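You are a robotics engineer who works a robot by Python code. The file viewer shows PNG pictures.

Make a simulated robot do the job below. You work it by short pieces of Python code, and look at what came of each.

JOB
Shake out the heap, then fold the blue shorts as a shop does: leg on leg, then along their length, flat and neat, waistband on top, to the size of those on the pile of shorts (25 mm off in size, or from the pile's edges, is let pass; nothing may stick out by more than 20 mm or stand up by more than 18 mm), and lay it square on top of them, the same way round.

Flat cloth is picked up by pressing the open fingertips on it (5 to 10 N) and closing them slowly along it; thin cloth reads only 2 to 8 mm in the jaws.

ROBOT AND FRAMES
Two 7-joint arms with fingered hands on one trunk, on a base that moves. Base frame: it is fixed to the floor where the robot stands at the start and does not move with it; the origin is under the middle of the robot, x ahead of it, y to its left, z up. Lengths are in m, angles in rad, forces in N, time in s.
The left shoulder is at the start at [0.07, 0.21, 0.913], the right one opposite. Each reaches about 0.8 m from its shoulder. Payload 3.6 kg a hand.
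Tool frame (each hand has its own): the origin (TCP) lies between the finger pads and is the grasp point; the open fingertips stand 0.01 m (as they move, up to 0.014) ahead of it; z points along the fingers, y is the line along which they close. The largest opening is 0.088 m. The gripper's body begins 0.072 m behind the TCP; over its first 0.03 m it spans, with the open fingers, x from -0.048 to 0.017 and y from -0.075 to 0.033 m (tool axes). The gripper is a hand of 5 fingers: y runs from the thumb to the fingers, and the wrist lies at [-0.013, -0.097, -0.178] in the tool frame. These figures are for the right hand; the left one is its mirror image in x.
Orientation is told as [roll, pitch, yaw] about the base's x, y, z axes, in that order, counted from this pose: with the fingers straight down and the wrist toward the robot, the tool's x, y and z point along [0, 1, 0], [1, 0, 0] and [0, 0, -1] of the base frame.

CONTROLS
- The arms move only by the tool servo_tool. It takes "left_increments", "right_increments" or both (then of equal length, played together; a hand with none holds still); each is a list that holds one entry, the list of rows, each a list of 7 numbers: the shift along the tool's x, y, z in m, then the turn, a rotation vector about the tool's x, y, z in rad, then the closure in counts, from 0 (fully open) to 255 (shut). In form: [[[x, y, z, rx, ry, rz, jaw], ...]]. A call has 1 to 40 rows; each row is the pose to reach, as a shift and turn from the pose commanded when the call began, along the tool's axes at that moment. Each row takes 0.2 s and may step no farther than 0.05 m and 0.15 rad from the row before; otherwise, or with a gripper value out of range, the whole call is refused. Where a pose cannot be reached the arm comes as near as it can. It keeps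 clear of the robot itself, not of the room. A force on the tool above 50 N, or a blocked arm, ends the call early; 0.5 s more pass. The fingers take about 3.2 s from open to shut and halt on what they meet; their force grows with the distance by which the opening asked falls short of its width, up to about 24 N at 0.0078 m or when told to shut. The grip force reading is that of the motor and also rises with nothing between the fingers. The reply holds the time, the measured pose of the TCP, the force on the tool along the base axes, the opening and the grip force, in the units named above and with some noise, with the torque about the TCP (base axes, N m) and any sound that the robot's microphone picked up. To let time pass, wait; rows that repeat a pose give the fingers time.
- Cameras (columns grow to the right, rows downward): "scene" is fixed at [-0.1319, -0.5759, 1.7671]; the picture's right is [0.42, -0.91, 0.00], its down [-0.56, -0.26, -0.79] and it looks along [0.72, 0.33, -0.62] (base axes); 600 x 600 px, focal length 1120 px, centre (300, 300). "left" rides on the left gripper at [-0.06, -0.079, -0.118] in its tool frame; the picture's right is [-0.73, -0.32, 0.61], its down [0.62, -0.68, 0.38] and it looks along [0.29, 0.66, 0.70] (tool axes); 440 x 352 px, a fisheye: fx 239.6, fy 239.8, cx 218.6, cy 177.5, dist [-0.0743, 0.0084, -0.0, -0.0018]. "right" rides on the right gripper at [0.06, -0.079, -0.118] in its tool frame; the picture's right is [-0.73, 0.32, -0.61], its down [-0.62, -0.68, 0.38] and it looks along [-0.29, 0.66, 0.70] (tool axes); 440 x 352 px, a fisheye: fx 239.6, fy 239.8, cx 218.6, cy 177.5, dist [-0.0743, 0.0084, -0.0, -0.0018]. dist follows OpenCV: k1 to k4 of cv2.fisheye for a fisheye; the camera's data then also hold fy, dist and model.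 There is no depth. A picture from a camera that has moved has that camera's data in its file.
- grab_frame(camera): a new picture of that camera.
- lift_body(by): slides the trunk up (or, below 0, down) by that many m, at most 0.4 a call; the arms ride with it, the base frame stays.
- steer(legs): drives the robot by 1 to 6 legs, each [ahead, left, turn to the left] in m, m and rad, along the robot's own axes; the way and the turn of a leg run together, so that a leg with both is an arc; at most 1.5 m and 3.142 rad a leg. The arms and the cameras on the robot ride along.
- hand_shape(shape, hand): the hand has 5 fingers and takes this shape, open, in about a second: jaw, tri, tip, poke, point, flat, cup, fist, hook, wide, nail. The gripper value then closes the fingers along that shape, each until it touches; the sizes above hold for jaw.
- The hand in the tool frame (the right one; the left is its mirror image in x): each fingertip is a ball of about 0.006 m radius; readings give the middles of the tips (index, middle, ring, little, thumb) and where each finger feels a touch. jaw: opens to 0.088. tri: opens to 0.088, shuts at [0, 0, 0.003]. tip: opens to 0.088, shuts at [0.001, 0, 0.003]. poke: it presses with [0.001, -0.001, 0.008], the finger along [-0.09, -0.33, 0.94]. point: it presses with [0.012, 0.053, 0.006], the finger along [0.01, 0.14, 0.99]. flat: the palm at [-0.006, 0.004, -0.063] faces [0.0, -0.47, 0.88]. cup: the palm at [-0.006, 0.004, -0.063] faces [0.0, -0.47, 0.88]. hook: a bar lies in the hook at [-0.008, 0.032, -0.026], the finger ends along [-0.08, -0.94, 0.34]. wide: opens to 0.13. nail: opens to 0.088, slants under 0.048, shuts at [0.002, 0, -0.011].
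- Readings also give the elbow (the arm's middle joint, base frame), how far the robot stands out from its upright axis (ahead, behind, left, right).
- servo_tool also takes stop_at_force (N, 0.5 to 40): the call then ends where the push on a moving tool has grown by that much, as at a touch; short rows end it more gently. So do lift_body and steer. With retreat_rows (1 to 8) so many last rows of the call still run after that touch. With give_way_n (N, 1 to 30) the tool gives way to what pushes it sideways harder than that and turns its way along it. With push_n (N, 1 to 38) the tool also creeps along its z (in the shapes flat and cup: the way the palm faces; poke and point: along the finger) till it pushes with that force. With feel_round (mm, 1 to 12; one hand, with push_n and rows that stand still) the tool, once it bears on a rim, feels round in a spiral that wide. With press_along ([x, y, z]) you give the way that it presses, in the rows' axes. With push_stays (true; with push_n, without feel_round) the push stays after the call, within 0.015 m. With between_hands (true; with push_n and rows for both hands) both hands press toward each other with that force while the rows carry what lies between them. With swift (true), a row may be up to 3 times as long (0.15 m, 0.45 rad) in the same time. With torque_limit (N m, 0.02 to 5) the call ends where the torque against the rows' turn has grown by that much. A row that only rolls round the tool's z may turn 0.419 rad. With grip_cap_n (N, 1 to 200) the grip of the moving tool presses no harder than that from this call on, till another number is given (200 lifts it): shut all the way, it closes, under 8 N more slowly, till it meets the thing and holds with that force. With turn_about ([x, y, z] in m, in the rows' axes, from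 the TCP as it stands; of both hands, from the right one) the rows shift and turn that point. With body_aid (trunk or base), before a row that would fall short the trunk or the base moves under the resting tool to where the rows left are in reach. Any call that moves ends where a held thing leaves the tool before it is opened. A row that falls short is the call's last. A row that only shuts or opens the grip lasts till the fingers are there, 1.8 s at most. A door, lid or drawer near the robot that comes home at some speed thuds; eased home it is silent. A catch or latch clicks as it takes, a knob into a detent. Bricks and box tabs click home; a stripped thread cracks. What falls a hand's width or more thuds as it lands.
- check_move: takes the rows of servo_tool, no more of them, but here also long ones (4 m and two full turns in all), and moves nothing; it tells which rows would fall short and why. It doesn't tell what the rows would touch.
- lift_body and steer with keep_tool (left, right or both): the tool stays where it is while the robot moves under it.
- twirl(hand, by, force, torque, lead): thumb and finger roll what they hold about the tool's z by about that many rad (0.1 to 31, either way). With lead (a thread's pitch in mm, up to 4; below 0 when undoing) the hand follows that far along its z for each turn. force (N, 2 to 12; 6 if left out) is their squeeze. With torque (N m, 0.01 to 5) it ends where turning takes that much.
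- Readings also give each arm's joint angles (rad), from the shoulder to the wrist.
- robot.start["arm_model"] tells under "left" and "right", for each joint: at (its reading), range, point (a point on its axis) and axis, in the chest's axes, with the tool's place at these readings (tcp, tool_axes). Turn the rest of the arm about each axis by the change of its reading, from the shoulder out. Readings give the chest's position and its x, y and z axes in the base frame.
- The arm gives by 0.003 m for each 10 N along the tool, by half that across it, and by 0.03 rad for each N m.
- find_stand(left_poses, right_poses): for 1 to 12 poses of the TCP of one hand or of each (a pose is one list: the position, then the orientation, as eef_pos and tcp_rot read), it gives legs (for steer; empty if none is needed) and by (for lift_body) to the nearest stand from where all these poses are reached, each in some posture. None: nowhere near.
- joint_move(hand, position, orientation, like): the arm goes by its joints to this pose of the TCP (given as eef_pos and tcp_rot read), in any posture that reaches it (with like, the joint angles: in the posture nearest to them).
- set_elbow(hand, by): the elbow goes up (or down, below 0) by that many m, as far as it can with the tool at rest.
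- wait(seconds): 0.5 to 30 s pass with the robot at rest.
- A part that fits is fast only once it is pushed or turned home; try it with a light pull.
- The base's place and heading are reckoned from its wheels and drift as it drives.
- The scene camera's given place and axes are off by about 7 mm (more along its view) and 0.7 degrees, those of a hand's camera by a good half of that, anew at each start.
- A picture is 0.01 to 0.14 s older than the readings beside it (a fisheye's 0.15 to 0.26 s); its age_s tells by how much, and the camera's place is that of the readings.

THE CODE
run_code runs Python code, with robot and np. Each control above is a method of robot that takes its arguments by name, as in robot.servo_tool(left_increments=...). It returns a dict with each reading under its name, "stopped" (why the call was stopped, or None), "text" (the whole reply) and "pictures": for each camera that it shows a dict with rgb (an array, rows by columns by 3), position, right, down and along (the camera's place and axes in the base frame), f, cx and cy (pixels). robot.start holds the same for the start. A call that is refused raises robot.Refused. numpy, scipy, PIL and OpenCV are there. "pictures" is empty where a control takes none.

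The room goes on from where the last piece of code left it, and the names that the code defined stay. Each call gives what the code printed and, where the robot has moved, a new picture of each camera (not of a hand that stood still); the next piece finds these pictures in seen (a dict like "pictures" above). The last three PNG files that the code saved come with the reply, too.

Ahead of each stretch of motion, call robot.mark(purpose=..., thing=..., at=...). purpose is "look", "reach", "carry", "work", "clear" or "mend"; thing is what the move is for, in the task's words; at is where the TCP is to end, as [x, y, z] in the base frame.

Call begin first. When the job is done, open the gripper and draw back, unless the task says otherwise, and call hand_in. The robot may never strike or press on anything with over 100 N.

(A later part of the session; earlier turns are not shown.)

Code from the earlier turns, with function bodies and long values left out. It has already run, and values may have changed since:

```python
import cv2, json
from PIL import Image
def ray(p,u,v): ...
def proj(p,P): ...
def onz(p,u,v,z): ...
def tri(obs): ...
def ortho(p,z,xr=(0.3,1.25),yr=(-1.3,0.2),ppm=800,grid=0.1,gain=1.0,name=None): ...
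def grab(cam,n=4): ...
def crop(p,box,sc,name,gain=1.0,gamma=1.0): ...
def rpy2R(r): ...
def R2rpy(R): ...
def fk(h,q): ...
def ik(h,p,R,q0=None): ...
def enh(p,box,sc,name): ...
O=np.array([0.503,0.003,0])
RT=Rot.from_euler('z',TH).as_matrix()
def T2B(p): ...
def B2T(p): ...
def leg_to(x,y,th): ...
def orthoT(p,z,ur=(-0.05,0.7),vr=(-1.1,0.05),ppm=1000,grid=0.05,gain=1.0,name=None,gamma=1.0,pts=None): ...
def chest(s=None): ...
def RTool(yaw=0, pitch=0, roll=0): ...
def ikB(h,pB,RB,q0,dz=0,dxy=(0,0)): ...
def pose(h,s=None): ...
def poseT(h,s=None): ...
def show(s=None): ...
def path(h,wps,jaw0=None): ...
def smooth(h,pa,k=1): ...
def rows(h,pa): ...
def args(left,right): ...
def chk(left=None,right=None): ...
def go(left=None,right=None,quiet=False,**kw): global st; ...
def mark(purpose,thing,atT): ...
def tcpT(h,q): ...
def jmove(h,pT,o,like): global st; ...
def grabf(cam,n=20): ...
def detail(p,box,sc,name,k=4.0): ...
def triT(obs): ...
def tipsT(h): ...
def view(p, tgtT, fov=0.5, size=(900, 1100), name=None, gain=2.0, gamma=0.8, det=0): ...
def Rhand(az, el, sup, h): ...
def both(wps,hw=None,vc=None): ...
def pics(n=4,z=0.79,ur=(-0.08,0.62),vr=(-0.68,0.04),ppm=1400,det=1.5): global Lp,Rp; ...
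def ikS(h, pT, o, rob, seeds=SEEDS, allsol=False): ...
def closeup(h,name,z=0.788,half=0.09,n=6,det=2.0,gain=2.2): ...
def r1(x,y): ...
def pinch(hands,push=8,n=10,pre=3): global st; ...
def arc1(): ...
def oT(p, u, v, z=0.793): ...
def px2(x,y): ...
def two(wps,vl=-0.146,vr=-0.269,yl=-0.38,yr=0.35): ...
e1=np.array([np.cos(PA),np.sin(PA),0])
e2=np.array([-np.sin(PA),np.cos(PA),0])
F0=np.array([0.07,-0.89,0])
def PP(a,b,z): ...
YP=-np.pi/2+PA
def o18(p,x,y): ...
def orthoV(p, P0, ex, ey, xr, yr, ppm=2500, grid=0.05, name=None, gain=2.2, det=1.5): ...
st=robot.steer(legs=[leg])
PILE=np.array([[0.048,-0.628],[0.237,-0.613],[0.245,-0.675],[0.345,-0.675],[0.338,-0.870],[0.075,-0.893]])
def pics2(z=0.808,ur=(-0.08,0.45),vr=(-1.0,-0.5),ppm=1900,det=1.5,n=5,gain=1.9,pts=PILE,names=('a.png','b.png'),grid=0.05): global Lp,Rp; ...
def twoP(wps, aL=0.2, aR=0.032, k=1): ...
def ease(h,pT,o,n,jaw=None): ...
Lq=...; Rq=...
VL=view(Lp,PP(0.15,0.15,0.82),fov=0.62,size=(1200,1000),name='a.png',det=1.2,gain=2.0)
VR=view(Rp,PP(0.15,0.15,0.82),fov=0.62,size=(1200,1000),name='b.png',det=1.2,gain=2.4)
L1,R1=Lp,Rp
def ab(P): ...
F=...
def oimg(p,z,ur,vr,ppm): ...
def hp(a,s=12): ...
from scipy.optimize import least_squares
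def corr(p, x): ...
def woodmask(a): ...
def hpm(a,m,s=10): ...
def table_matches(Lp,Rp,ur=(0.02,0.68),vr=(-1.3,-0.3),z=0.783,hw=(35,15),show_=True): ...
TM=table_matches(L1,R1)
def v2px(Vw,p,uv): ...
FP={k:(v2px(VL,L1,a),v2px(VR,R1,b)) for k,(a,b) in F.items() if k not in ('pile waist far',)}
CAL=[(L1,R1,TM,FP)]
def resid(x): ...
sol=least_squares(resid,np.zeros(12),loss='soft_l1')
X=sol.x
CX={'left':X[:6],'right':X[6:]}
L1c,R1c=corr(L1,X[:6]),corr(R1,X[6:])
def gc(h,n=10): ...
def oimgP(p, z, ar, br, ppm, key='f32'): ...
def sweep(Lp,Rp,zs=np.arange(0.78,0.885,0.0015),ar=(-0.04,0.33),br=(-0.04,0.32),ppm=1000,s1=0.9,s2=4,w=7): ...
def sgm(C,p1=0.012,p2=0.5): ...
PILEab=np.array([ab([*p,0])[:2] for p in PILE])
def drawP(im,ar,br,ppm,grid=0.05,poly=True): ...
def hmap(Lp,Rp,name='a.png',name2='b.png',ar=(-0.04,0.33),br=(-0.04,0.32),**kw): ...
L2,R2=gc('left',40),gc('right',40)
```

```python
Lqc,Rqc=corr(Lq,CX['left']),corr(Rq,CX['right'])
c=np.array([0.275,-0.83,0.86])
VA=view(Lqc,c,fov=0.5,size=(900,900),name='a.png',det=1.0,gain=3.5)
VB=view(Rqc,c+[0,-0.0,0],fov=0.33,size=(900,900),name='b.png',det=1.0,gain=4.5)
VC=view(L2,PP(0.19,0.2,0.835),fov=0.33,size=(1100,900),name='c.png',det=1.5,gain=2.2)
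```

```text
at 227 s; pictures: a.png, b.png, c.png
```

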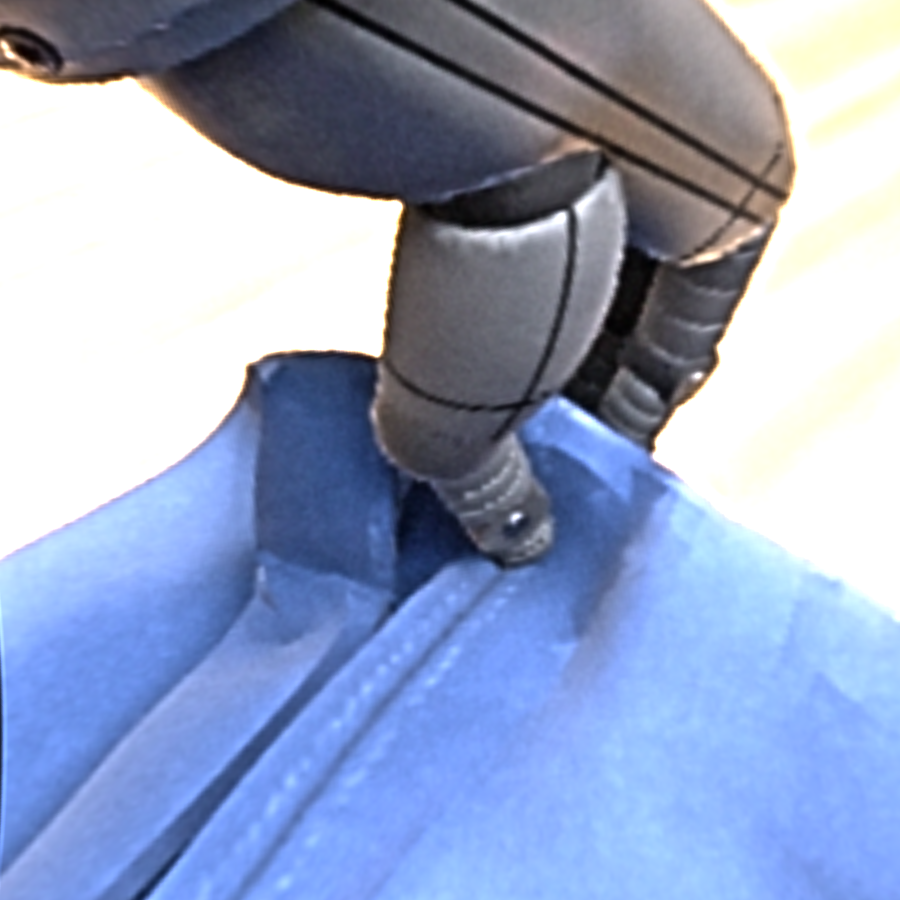

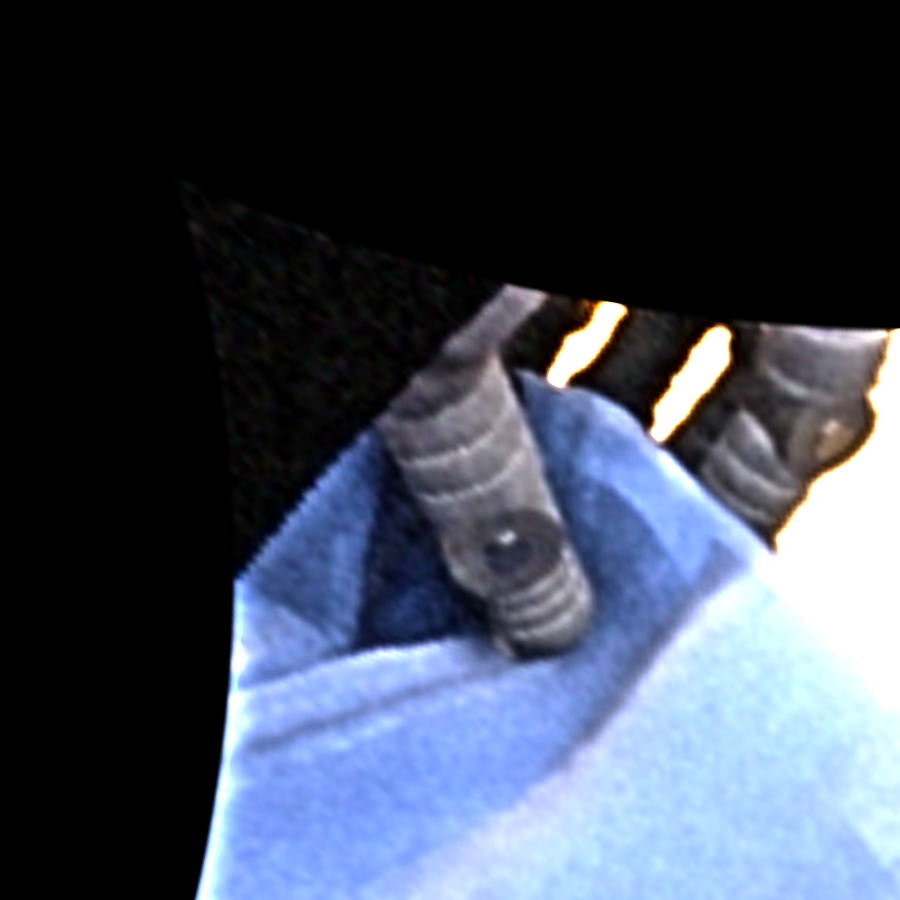

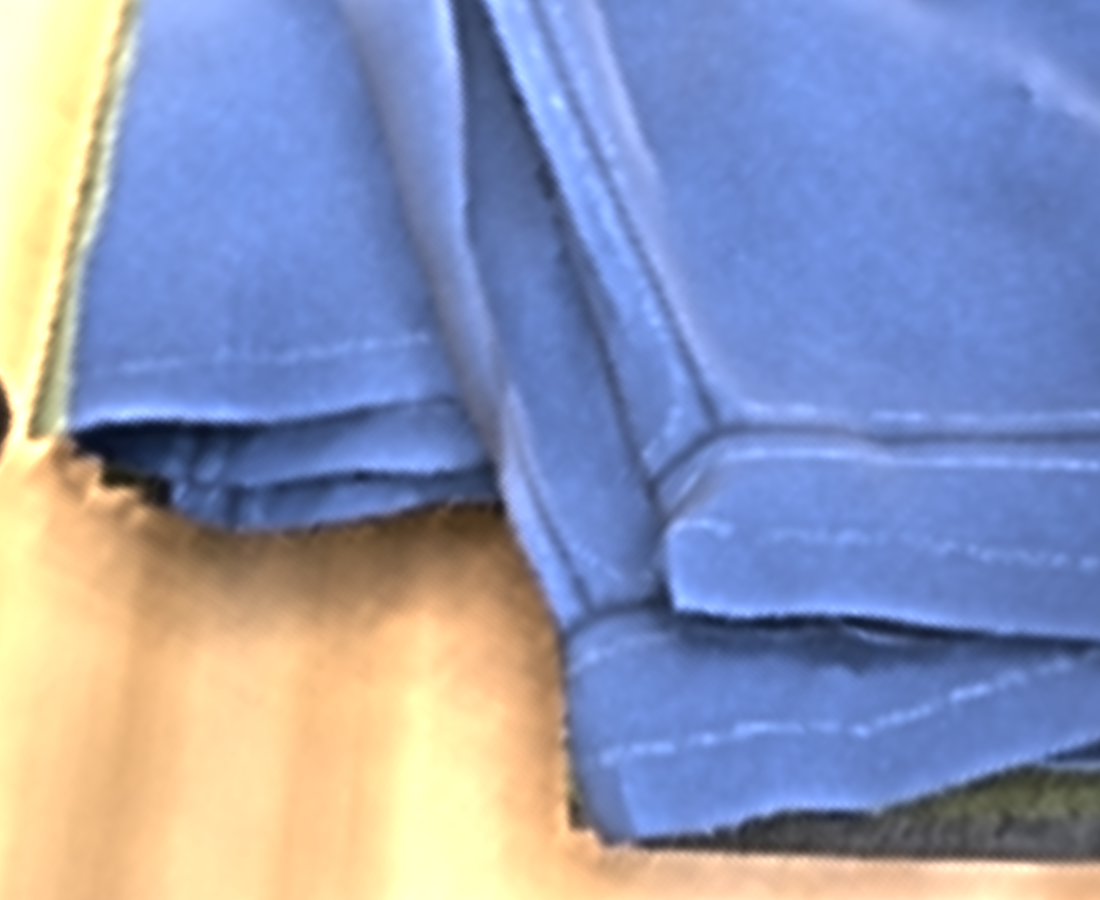

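```python
Mc=np.array([[-0.73,-0.32,0.61],[0.62,-0.68,0.38],[0.29,0.66,0.70]]).T
Mw=np.array([Lq['right'],Lq['down'],Lq['along']]).T; Rt=Mw@np.linalg.inv(Mc); pt=np.array(Lq['position'])-Rt@np.array([-0.06,-0.079,-0.118])
for k,a,b in (('rivet',(515,522),(522,548)),('knuckle',(470,462),(432,392)),('ring1',(490,490),(470,462)),('tip',(523,545),(545,620))):
    P,e=tri([(VA,*a),(VB,*b)]); print(k,np.linalg.solve(Rt,P-pt).round(4),np.round(e,4))
rob=B2T(st['chest position']); print(rob)
for th in (0.6,0.8,1.0):
  for h,a,b,z,ys in (('left',0.155,0.22,0.842,(-0.4,-0.2,0,0.2)),('right',0.015,0.22,0.822,(0.2,0.5,0.8,1.2,1.5))):
    for y in ys:
        q,e,el,wr=ikS(h,PP(a,b+0.04,z),(YP+y,-th,0),(rob[0],rob[1],-1.111,rob[2]),seeds=[st[h+'_joint angles']])
        print(th,h,y,np.round(q,2),round(e,3),'elbow',el.round(2),'wrist',wr.round(2))
```

```text
rivet [-0.0083 -0.0093 -0.0153] [0.0012 0.0012]
knuckle [-0.0089 -0.0238 -0.0397] [0.0011 0.0011]
ring1 [-0.0086 -0.018  -0.0296] [0.0011 0.0011]
tip [-0.0061 -0.0024 -0.0005] [0.0008 0.0008]
[-0.17430583 -0.29529485  1.1914    ]
0.6 left -0.4 [ 1.25  1.19 -2.1   1.91  1.45  0.41 -0.29] 0.0 elbow [ 0.35 -0.25  1.13] wrist [ 0.27 -0.45  0.93]
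0.6 left -0.2 [ 1.38  1.14 -2.31  2.01  2.    0.63 -0.72] 0.0 elbow [ 0.35 -0.27  1.14] wrist [ 0.24 -0.44  0.93]
0.6 left 0 [ 1.    1.18 -1.89  2.09 -0.84 -0.74  2.06] 0.0 elbow [ 0.34 -0.25  1.11] wrist [ 0.2  -0.44  0.93]
0.6 left 0.2 [ 1.08  1.08 -2.02  2.15 -0.68 -1.06  2.02] 0.0 elbow [ 0.34 -0.27  1.1 ] wrist [ 0.17 -0.44  0.93]
0.6 right 0.2 [ 1.72 -0.37 -2.53  1.84  0.72 -1.38  2.78] 0.063 elbow [-0.09 -0.64  1.21] wrist [-0.   -0.52  0.96]
0.6 right 0.5 [ 1.74 -0.37 -2.54  1.9   0.54 -1.38  2.69] 0.05 elbow [-0.09 -0.64  1.21] wrist [-0.02 -0.52  0.96]
0.6 right 0.8 [ 0.98  0.33 -2.01  1.96 -0.5  -1.38  1.81] 0.0 elbow [-0.29 -0.7   1.02] wrist [-0.08 -0.52  0.91]
0.6 right 1.2 [ 1.47  0.17 -2.54  1.96 -0.59 -1.16  2.34] 0.0 elbow [-0.23 -0.74  1.14] wrist [-0.11 -0.59  0.91]
0.6 right 1.5 [ 1.5   0.27 -2.54  1.87 -0.97 -0.82  2.5 ] 0.0 elbow [-0.26 -0.75  1.15] wrist [-0.11 -0.64  0.91]
0.8 left -0.4 [ 1.14  1.15 -2.1   1.81  1.28  0.69 -0.16] 0.0 elbow [ 0.34 -0.26  1.12] wrist [ 0.28 -0.44  0.9 ]
0.8 left -0.2 [ 1.11  1.15 -2.11  1.92  1.68  0.79 -0.53] 0.0 elbow [ 0.34 -0.26  1.11] wrist [ 0.24 -0.43  0.9 ]
0.8 left 0 [ 1.    1.12 -2.02  2.    1.96  0.94 -0.81] 0.0 elbow [ 0.34 -0.26  1.1 ] wrist [ 0.2  -0.42  0.9 ]
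0.8 left 0.2 [ 0.44  1.08 -1.38  2.06 -1.05 -0.96  2.01] 0.0 elbow [ 0.31 -0.22  1.04] wrist [ 0.16 -0.43  0.9 ]
0.8 right 0.2 [ 1.73 -0.37 -2.54  1.82  0.69 -1.38  2.75] 0.098 elbow [-0.09 -0.64  1.21] wrist [ 0.   -0.53  0.96]
0.8 right 0.5 [ 0.38  0.25 -1.51  1.78 -1.06 -1.38  1.57] 0.0 elbow [-0.32 -0.57  0.91] wrist [-0.05 -0.47  0.88]
0.8 right 0.8 [ 0.85  0.35 -1.99  1.87 -0.82 -1.38  1.87] 0.0 elbow [-0.31 -0.68  0.99] wrist [-0.09 -0.51  0.88]
0.8 right 1.2 [ 1.34  0.21 -2.54  1.88 -0.84 -1.29  2.38] 0.0 elbow [-0.24 -0.73  1.1 ] wrist [-0.12 -0.58  0.88]
0.8 right 1.5 [ 1.39  0.29 -2.54  1.78 -1.21 -0.99  2.61] 0.0 elbow [-0.27 -0.74  1.12] wrist [-0.13 -0.64  0.88]
1.0 left -0.4 [ 1.02  1.08 -2.06  1.68  1.2   0.97 -0.11] 0.0 elbow [ 0.34 -0.27  1.09] wrist [ 0.28 -0.43  0.86]
1.0 left -0.2 [ 0.95  1.09 -2.02  1.79  1.48  1.01 -0.4 ] 0.0 elbow [ 0.33 -0.26  1.08] wrist [ 0.24 -0.42  0.86]
1.0 left 0 [ 0.14  1.04 -1.05  1.88  1.46  0.75 -0.67] 0.0 elbow [ 0.29 -0.19  1.02] wrist [ 0.2  -0.42  0.86]
1.0 left 0.2 [ 0.02  0.92 -0.93  1.93 -1.49 -0.84  2.17] 0.0 elbow [ 0.26 -0.18  0.99] wrist [ 0.16 -0.42  0.86]
1.0 right 0.2 [ 1.74 -0.37 -2.54  1.8   0.66 -1.38  2.72] 0.134 elbow [-0.09 -0.64  1.22] wrist [ 0.01 -0.53  0.96]
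1.0 right 0.5 [ 0.34  0.23 -1.54  1.64 -1.32 -1.38  1.73] 0.0 elbow [-0.32 -0.56  0.91] wrist [-0.05 -0.47  0.84]
1.0 right 0.8 [ 0.73  0.35 -1.95  1.74 -1.13 -1.38  1.96] 0.0 elbow [-0.32 -0.66  0.96] wrist [-0.1  -0.51  0.84]
1.0 right 1.2 [ 1.2   0.24 -2.49  1.75 -1.09 -1.38  2.42] 0.0 elbow [-0.26 -0.72  1.06] wrist [-0.13 -0.58  0.84]
1.0 right 1.5 [ 1.27  0.28 -2.54  1.65 -1.39 -1.18  2.71] 0.0 elbow [-0.27 -0.73  1.08] wrist [-0.14 -0.64  0.84]
at 227 s; pictures: none, as the robot has not moved
```

```python
def tcp_for_thumb(P,o,jaw):
    w=0.088*(1-jaw/255); R=RT.T@RTool(*o); return np.array(P)-R@np.array([0,-(w/2+0.006),0.002])
def fwd(o): return np.array([np.cos(o[0]),np.sin(o[0]),0])
oL=(YP-0.2,-0.8,0); oR=(YP+1.05,-0.7,0)
thL=PP(0.153,0.222,0.836); thR=PP(0.006,0.222,0.813)
pL=tcp_for_thumb(thL-0.045*fwd(oL)+[0,0,0.008],oL,168); pR=tcp_for_thumb(thR-0.05*fwd(oR)+[0,0,0.006],oR,168)
print(ab(pL),ab(pR))
L=smooth('left',path('left',[(pL+[0.02,0.01,0.05],(YP-0.2,-0.6,0),150,8),(pL,oL,168,6)]),2)
R=smooth('right',path('right',[(pR+[-0.005,0.0,0.055],(YP+0.9,-0.5,0),150,8),(pR,oR,168,6)]),2)
r=chk(L,R)
```

```text
[0.159 0.253 0.86 ] [-0.025  0.24   0.834]
every row is in reach
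left fingertips at the last pose, as now bent (base frame): [[0.824, -0.597, 0.881], [0.838, -0.596, 0.88], [0.852, -0.594, 0.883], [0.865, -0.586, 0.891], [0.827, -0.55, 0.834]]
right fingertips at the last pose, as now bent (base frame): [[0.68, -0.636, 0.853], [0.677, -0.649, 0.853], [0.671, -0.662, 0.855], [0.663, -0.674, 0.864], [0.629, -0.628, 0.811]]
at 227 s; pictures: scene
```

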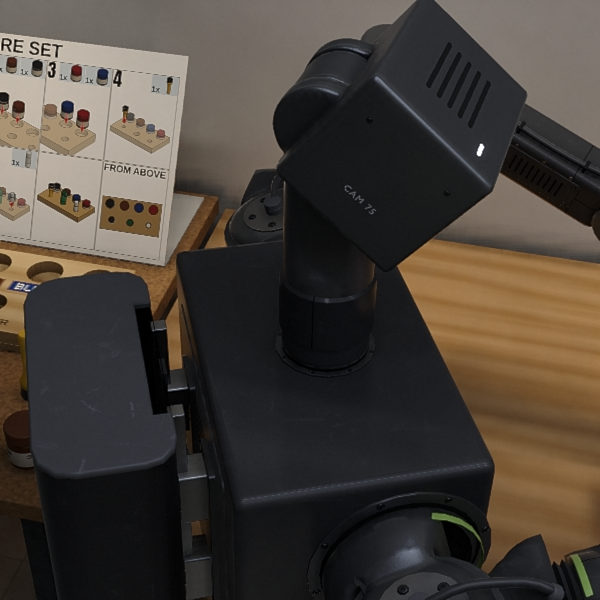

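```python
mark('reach','blue shorts (waistband ends)',pL)
go(L,R)
L3,R3=gc('left',10),gc('right',10)
VL=view(L3,PP(0.13,0.21,0.835),fov=0.5,size=(1400,900),name='a.png',det=1.2,gain=2.2)
VR=view(R3,PP(0.05,0.21,0.825),fov=0.5,size=(1400,900),name='b.png',det=1.2,gain=2.8)
print([ab(t) for t in tipsT('left')],[ab(t) for t in tipsT('right')],ab(B2T(L3['position'])),ab(B2T(R3['position'])))
```

```text
t 230.3 stopped None
left T [ 0.2103 -0.6253  0.8598] ypr [-1.7   -0.803  0.004] F [ 1.2 -1.3 -3. ] open 0.0303 gf 0.1 q [0.271, 1.183, -1.031, 1.955, -1.665, -0.401, 2.602]
right T [ 0.0264 -0.6529  0.8346] ypr [-0.441 -0.7   -0.002] F [ 1.   1.6 -0.8] open 0.0314 gf 0.0 q [1.288, 0.44, -2.365, 2.04, -0.742, -1.22, 2.14]
  > left joints allow a turn about the tool's z of: [0.349, -1.745]
  > right joints allow a turn about the tool's z of: [1.571, -1.745]
[array([0.151, 0.238, 0.872]), array([0.165, 0.235, 0.873]), array([0.18 , 0.234, 0.874]), array([0.194, 0.238, 0.884]), array([0.163, 0.267, 0.843])] [array([-0.007,  0.235,  0.846]), array([-0.014,  0.223,  0.846]), array([-0.023,  0.211,  0.849]), array([-0.034,  0.203,  0.857]), array([-0.039,  0.247,  0.82 ])] [0.128 0.407 0.885] [-0.109  0.354  0.873]
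at 230 s; pictures: scene, right, left, a.png, b.png
```

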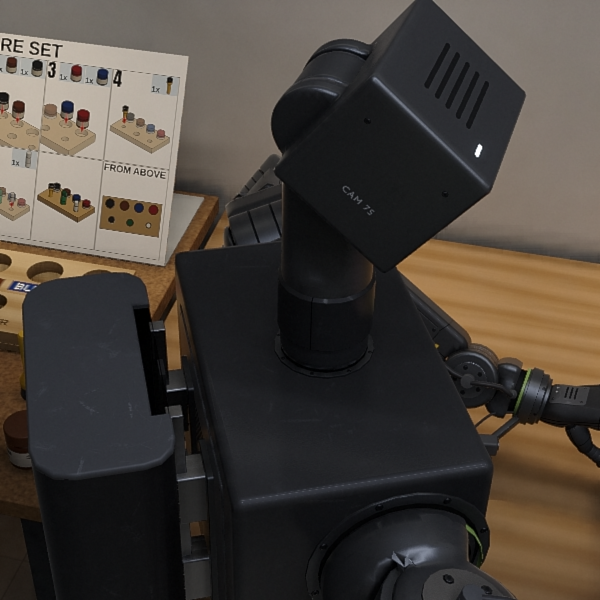

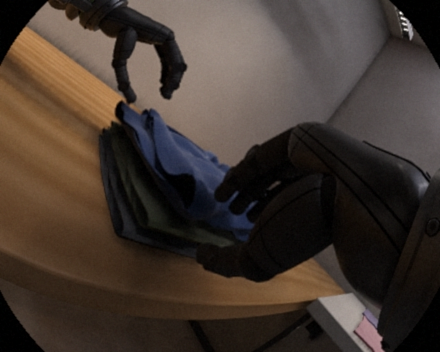

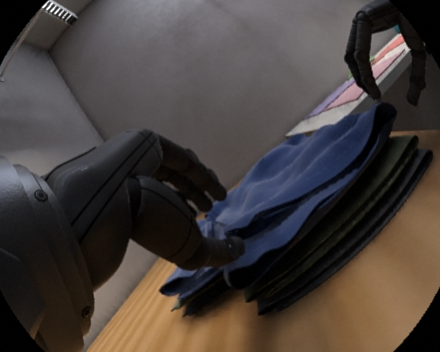

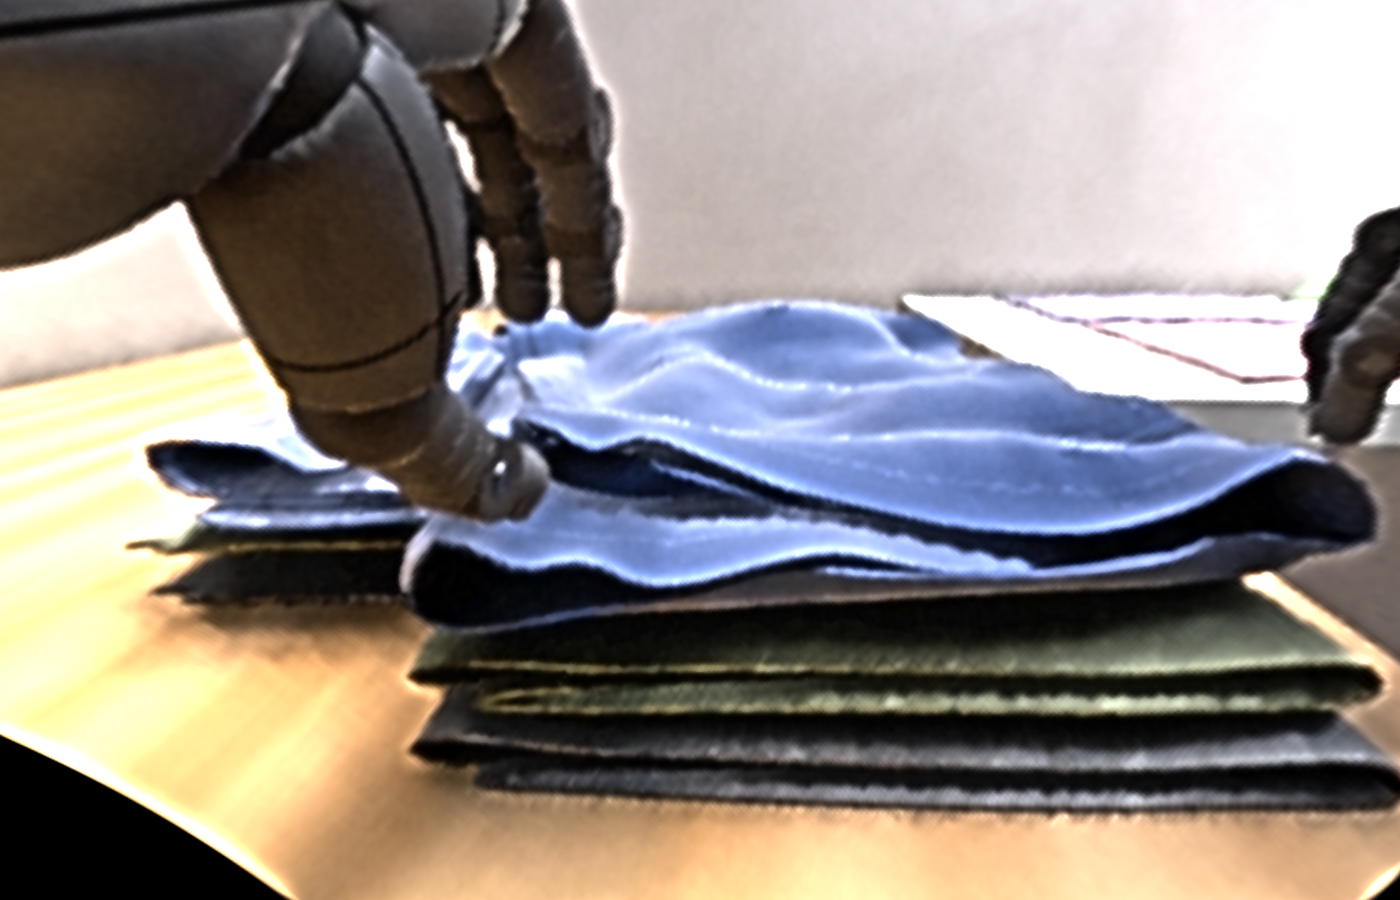

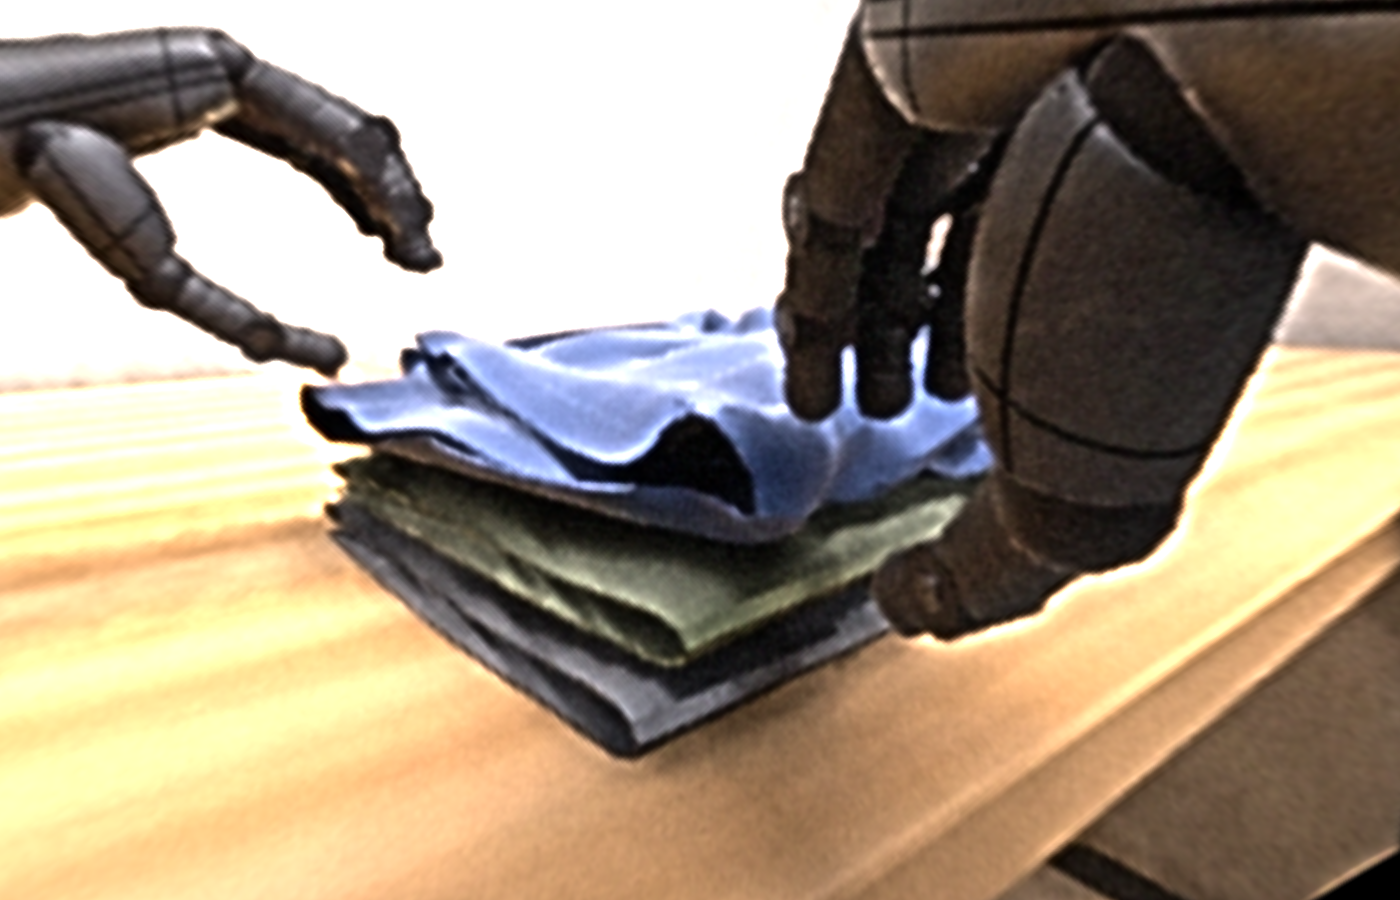

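```python
F={'green near corner':((1383,682),(680,660)),'loop top':((1300,456),(692,415)),'loop out':((1375,520),(752,510)),'top corner':((520,422),(420,338)),'low corner':((418,538),(303,390)),
'green far corner':((412,680),(335,468)),'black far':((412,748),(328,512)),'band dip':((1080,532),(615,463)),'A-B meet':((1040,574),(575,480)),'left thumb tip':((525,485),(328,353)),'left index':((590,305),(422,252)),'right index':((1340,420),(815,397))}
for k,(a,b) in F.items():
    P,e=triT([(VL,*a),(VR,*b)]); print(k,ab(P),np.round(e,4))
def onb(V,px,b):
    o,d=ray(V,*px); o=B2T(o); d=RT.T@d; t=(b-(o-F0)@e2)/(d@e2); return ab(o+t*d)
for k,px,b in (('hump',(650,440),0.235),('2nd layer',(655,462),0.233),('floor under hump',(620,495),0.22),('lower band top',(560,545),0.268),('loop bottom',(1300,555),0.235),('loop bottom2',(1200,575),0.24),('fold top',(790,303),0.035),('fold near',(930,316),0.025),('fold left',(600,316),0.02),('bump',(1000,363),0.15),('ridge',(700,352),0.12),('hem top',(180,443),0.185),('hem green',(170,545),0.195),('black bottom',(900,808),0.275),('green top edge',(900,672),0.263)):
    print(k,onb(VL,px,b))
```

```text
green near corner [-0.003  0.263  0.802] [0.0002 0.0002]
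loop top [0.011 0.248 0.844] [0.0003 0.0003]
loop out [-0.007  0.248  0.83 ] [0.0008 0.0008]
top corner [0.169 0.233 0.848] [0.0007 0.0007]
low corner [0.18  0.269 0.833] [0.0005 0.0005]
green far corner [0.187 0.26  0.802] [0.0014 0.0014]
black far [0.187 0.264 0.788] [0.0002 0.0002]
band dip [0.048 0.24  0.826] [0.001 0.001]
A-B meet [0.058 0.245 0.819] [0.002 0.002]
left thumb tip [0.16  0.267 0.845] [0.0016 0.0016]
left index [0.152 0.238 0.875] [0.0024 0.0024]
right index [-0.008  0.233  0.848] [0.0003 0.0003]
hump [0.141 0.235 0.844]
2nd layer [0.14  0.233 0.838]
floor under hump [0.149 0.22  0.826]
lower band top [0.155 0.268 0.832]
loop bottom [-0.003  0.235  0.818]
loop bottom2 [0.021 0.24  0.815]
fold top [0.091 0.035 0.858]
fold near [0.026 0.025 0.852]
fold left [0.178 0.02  0.851]
bump [0.037 0.15  0.848]
ridge [0.131 0.12  0.847]
hem top [0.276 0.185 0.83 ]
hem green [0.276 0.195 0.804]
black bottom [0.092 0.275 0.783]
green top edge [0.091 0.263 0.804]
at 230 s; pictures: none, as the robot has not moved
```

```python
oL=(YP-0.15,-0.88,0)
p1=tcp_for_thumb(PP(0.147,0.250,0.8335),oL,168); p2=tcp_for_thumb(PP(0.142,0.218,0.8315),oL,168)
L=smooth('left',path('left',[(p1,oL,168,4),(p2,oL,168,5)]),1)
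r=chk(L,None)
mark('reach','blue shorts (top waistband corner)',p2)
go(L,None)
def lowviews(tl=(0.13,0.21,0.835),tr=(0.07,0.21,0.83),fl=0.5,fr=0.4,n=8):
    global L3,R3,VL,VR
    L3,R3=gc('left',n),gc('right',n)
    VL=view(L3,PP(*tl),fov=fl,size=(1400,900),name='a.png',det=1.2,gain=2.2)
    VR=view(R3,PP(*tr),fov=fr,size=(1400,900),name='b.png',det=1.2,gain=2.8)
    print([ab(t) for t in tipsT('left')[[0,4]]],[ab(t) for t in tipsT('right')[[0,4]]])
lowviews()
```

```text
every row is in reach
left fingertips at the last pose, as now bent (base frame): [[0.818, -0.64, 0.862], [0.832, -0.637, 0.863], [0.846, -0.634, 0.864], [0.858, -0.625, 0.873], [0.82, -0.611, 0.831]]
t 232.5 stopped None
left T [ 0.1943 -0.6741  0.8489] ypr [-1.646 -0.881 -0.003] F [ 0.8 -0.9 -3.2] open 0.0307 gf 0.0 q [0.278, 0.97, -0.983, 1.827, -1.658, -0.403, 2.506]
right T [ 0.0263 -0.653   0.8345] ypr [-0.441 -0.7   -0.002] F [ 1.2  1.7 -0.7] open 0.0314 gf 0.0 q [1.286, 0.44, -2.365, 2.04, -0.742, -1.22, 2.14]
  > left joints allow a turn about the tool's z of: [1.745, -2.094]
[array([0.132, 0.191, 0.863]), array([0.142, 0.218, 0.83 ])] [array([-0.007,  0.235,  0.846]), array([-0.039,  0.247,  0.82 ])]
at 233 s; pictures: scene, left, a.png, b.png
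```

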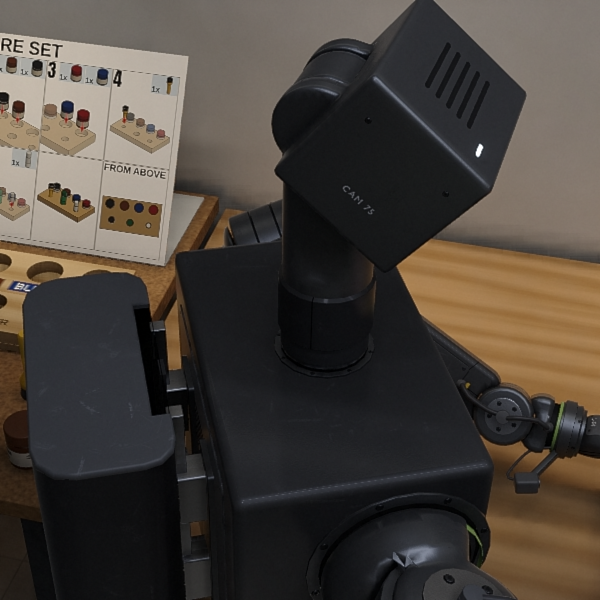

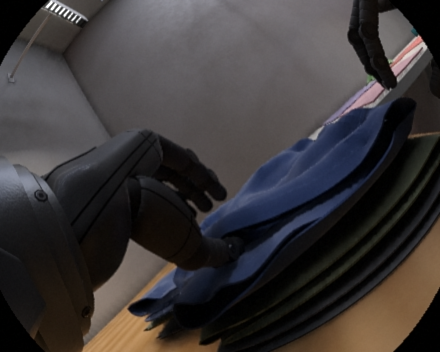

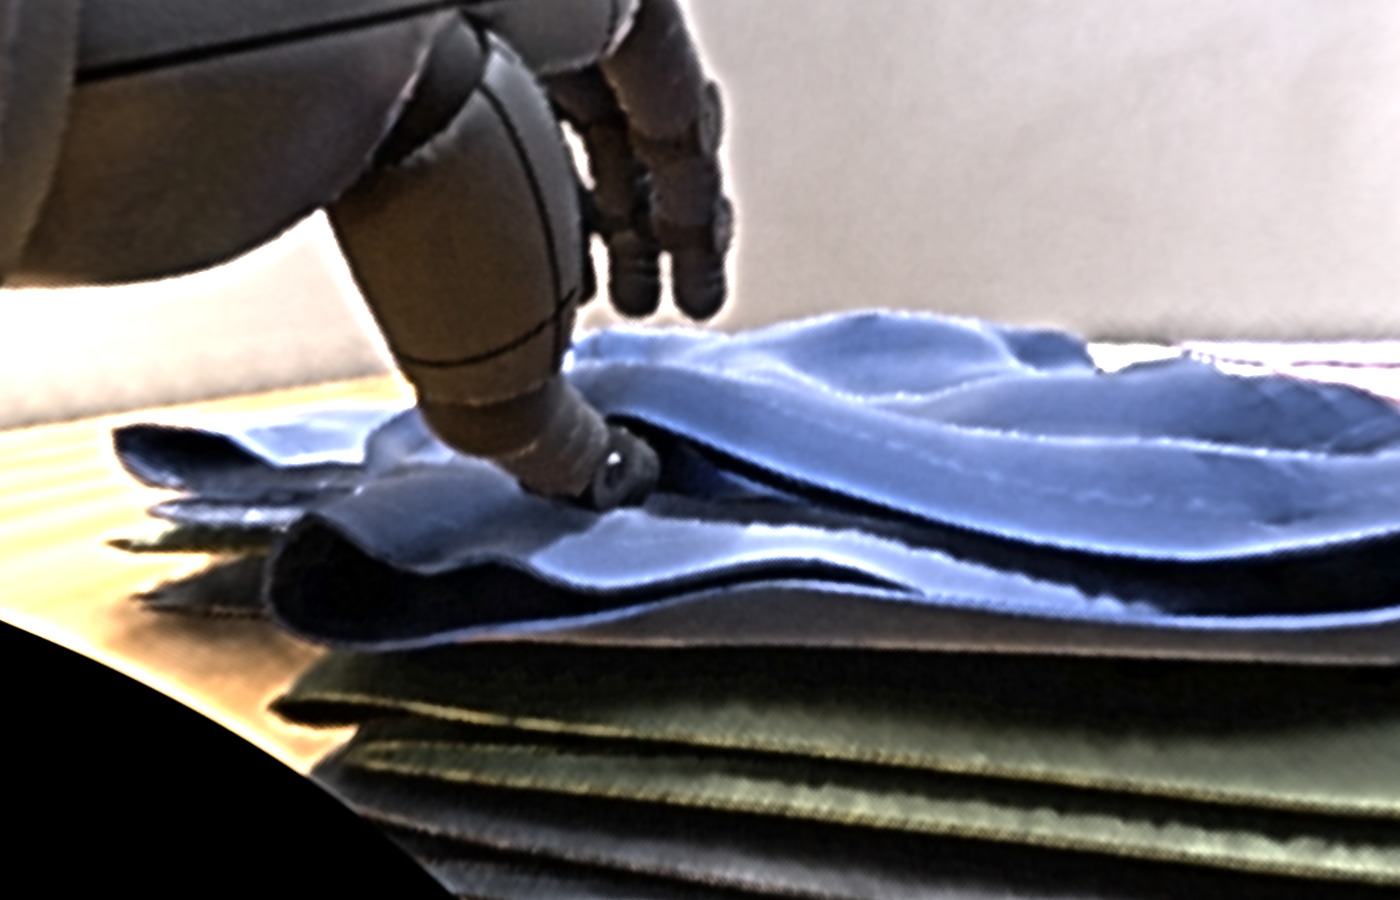

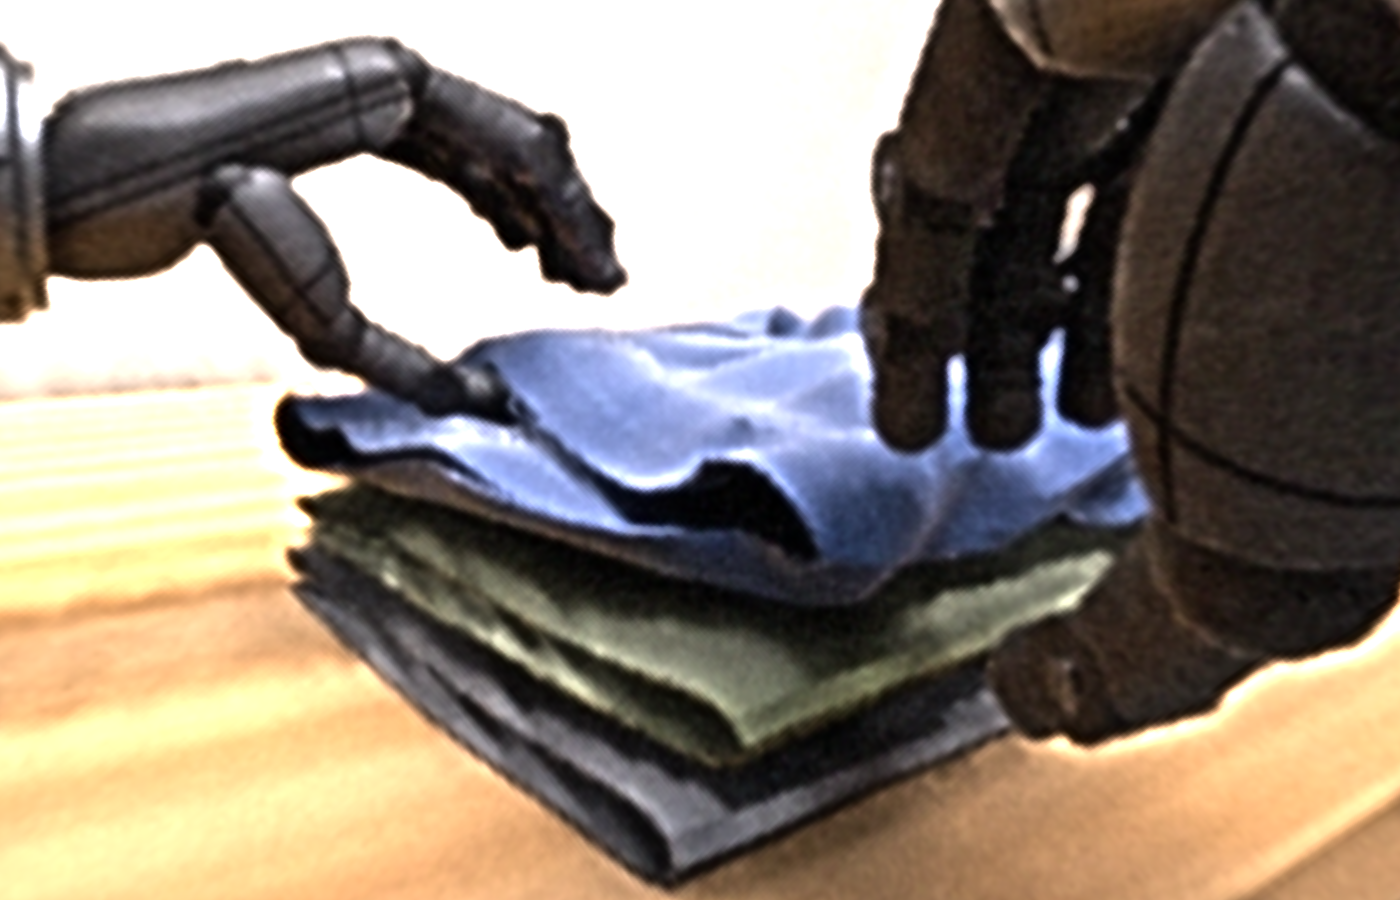

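```python
L3,R3=gc('left',25),gc('right',25)
VL=view(L3,PP(0.14,0.215,0.835),fov=0.25,size=(1200,800),name='a.png',det=1.0,gain=3.2)
VR=view(R3,PP(0.14,0.215,0.835),fov=0.14,size=(1200,800),name='b.png',det=0.7,gain=3.5)
```

```text
at 233 s; pictures: a.png, b.png
```

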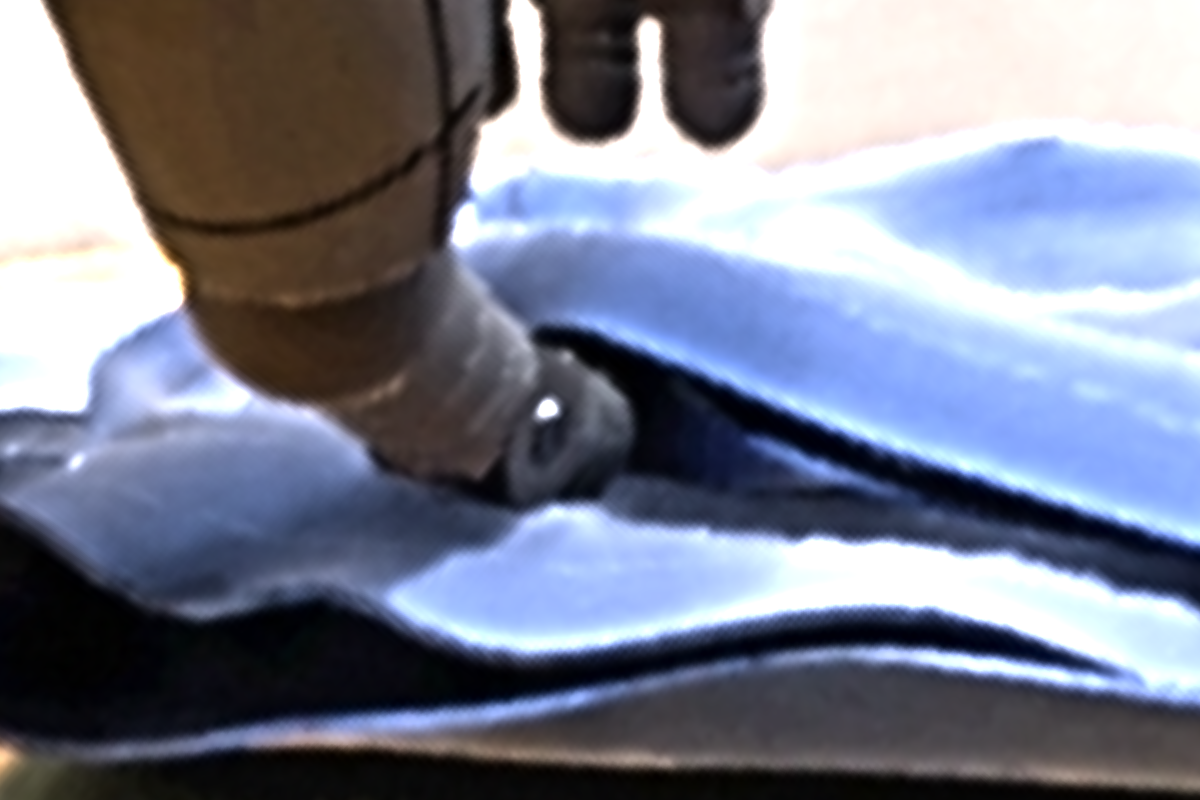

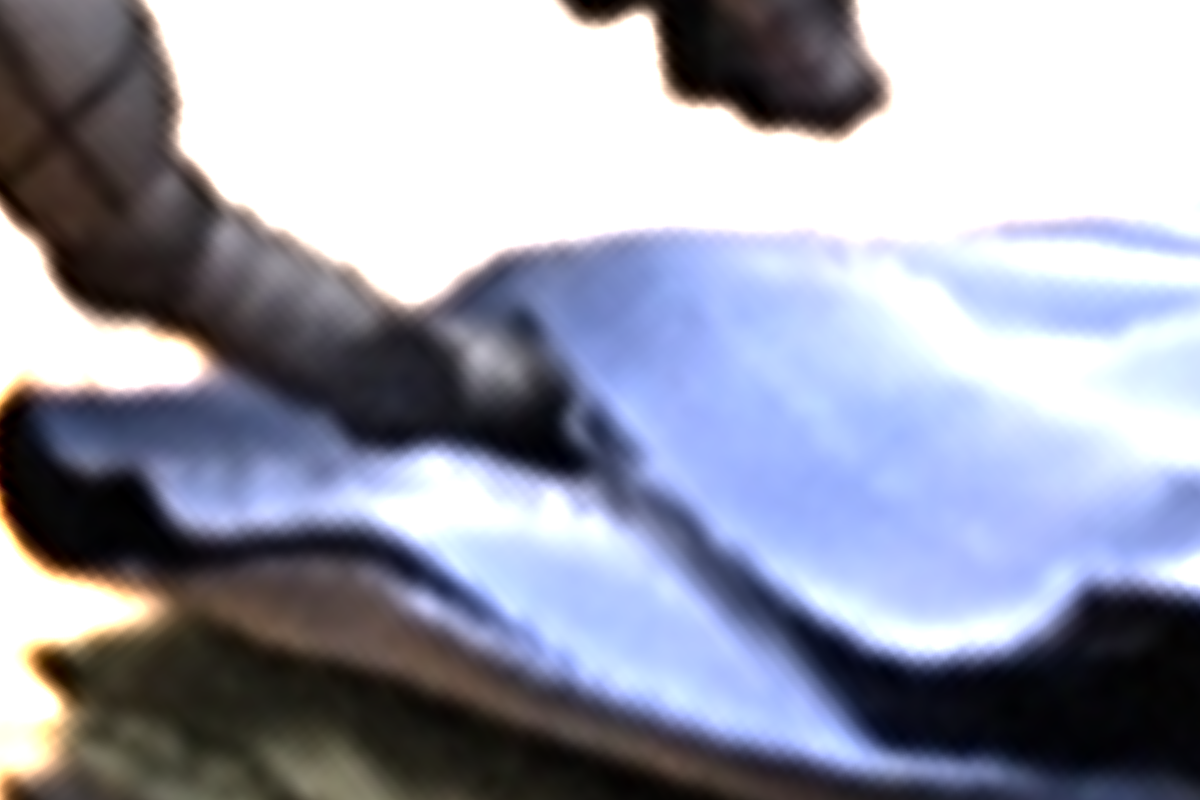

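```python
oL2=(YP-0.15,-0.80,0)
p1=tcp_for_thumb(PP(0.142,0.2175,0.831),oL2,200)
p2=tcp_for_thumb(PP(0.142,0.207,0.838),oL2,255)
print(ab(poseT('left')[0]),ab(p1),ab(p2))
L=path('left',[(p1,oL2,200,4),(p2,oL2,255,6),(None,None,255,2)])
r=chk(L,None)
mark('reach','blue shorts (top waistband corner)',p2)
go(L,None)
lowviews(fl=0.4,fr=0.3)
```

```text
[0.14  0.206 0.849] [0.141 0.208 0.844] [0.142 0.204 0.844]
every row is in reach
left fingertips at the last pose, as now bent (base frame): [[0.82, -0.642, 0.856], [0.834, -0.639, 0.856], [0.848, -0.636, 0.858], [0.86, -0.629, 0.867], [0.822, -0.61, 0.826]]
t 236.2 stopped None
left T [ 0.1957 -0.6756  0.844 ] ypr [-1.649 -0.803  0.   ] F [ 0.4 -1.1 -2.8] open 0.0019 gf 24.0 q [0.276, 0.97, -0.949, 1.848, -1.436, -0.314, 2.295]
right T [ 0.0263 -0.653   0.8345] ypr [-0.441 -0.7   -0.002] F [ 1.2  1.8 -0.6] open 0.0314 gf 0.2 q [1.286, 0.44, -2.365, 2.04, -0.742, -1.22, 2.14]
  > left joints allow a turn about the tool's z of: [1.571, -1.92]
[array([0.134, 0.199, 0.847]), array([0.143, 0.204, 0.843])] [array([-0.007,  0.235,  0.846]), array([-0.039,  0.247,  0.82 ])]
at 236 s; pictures: scene, left, a.png, b.png
```

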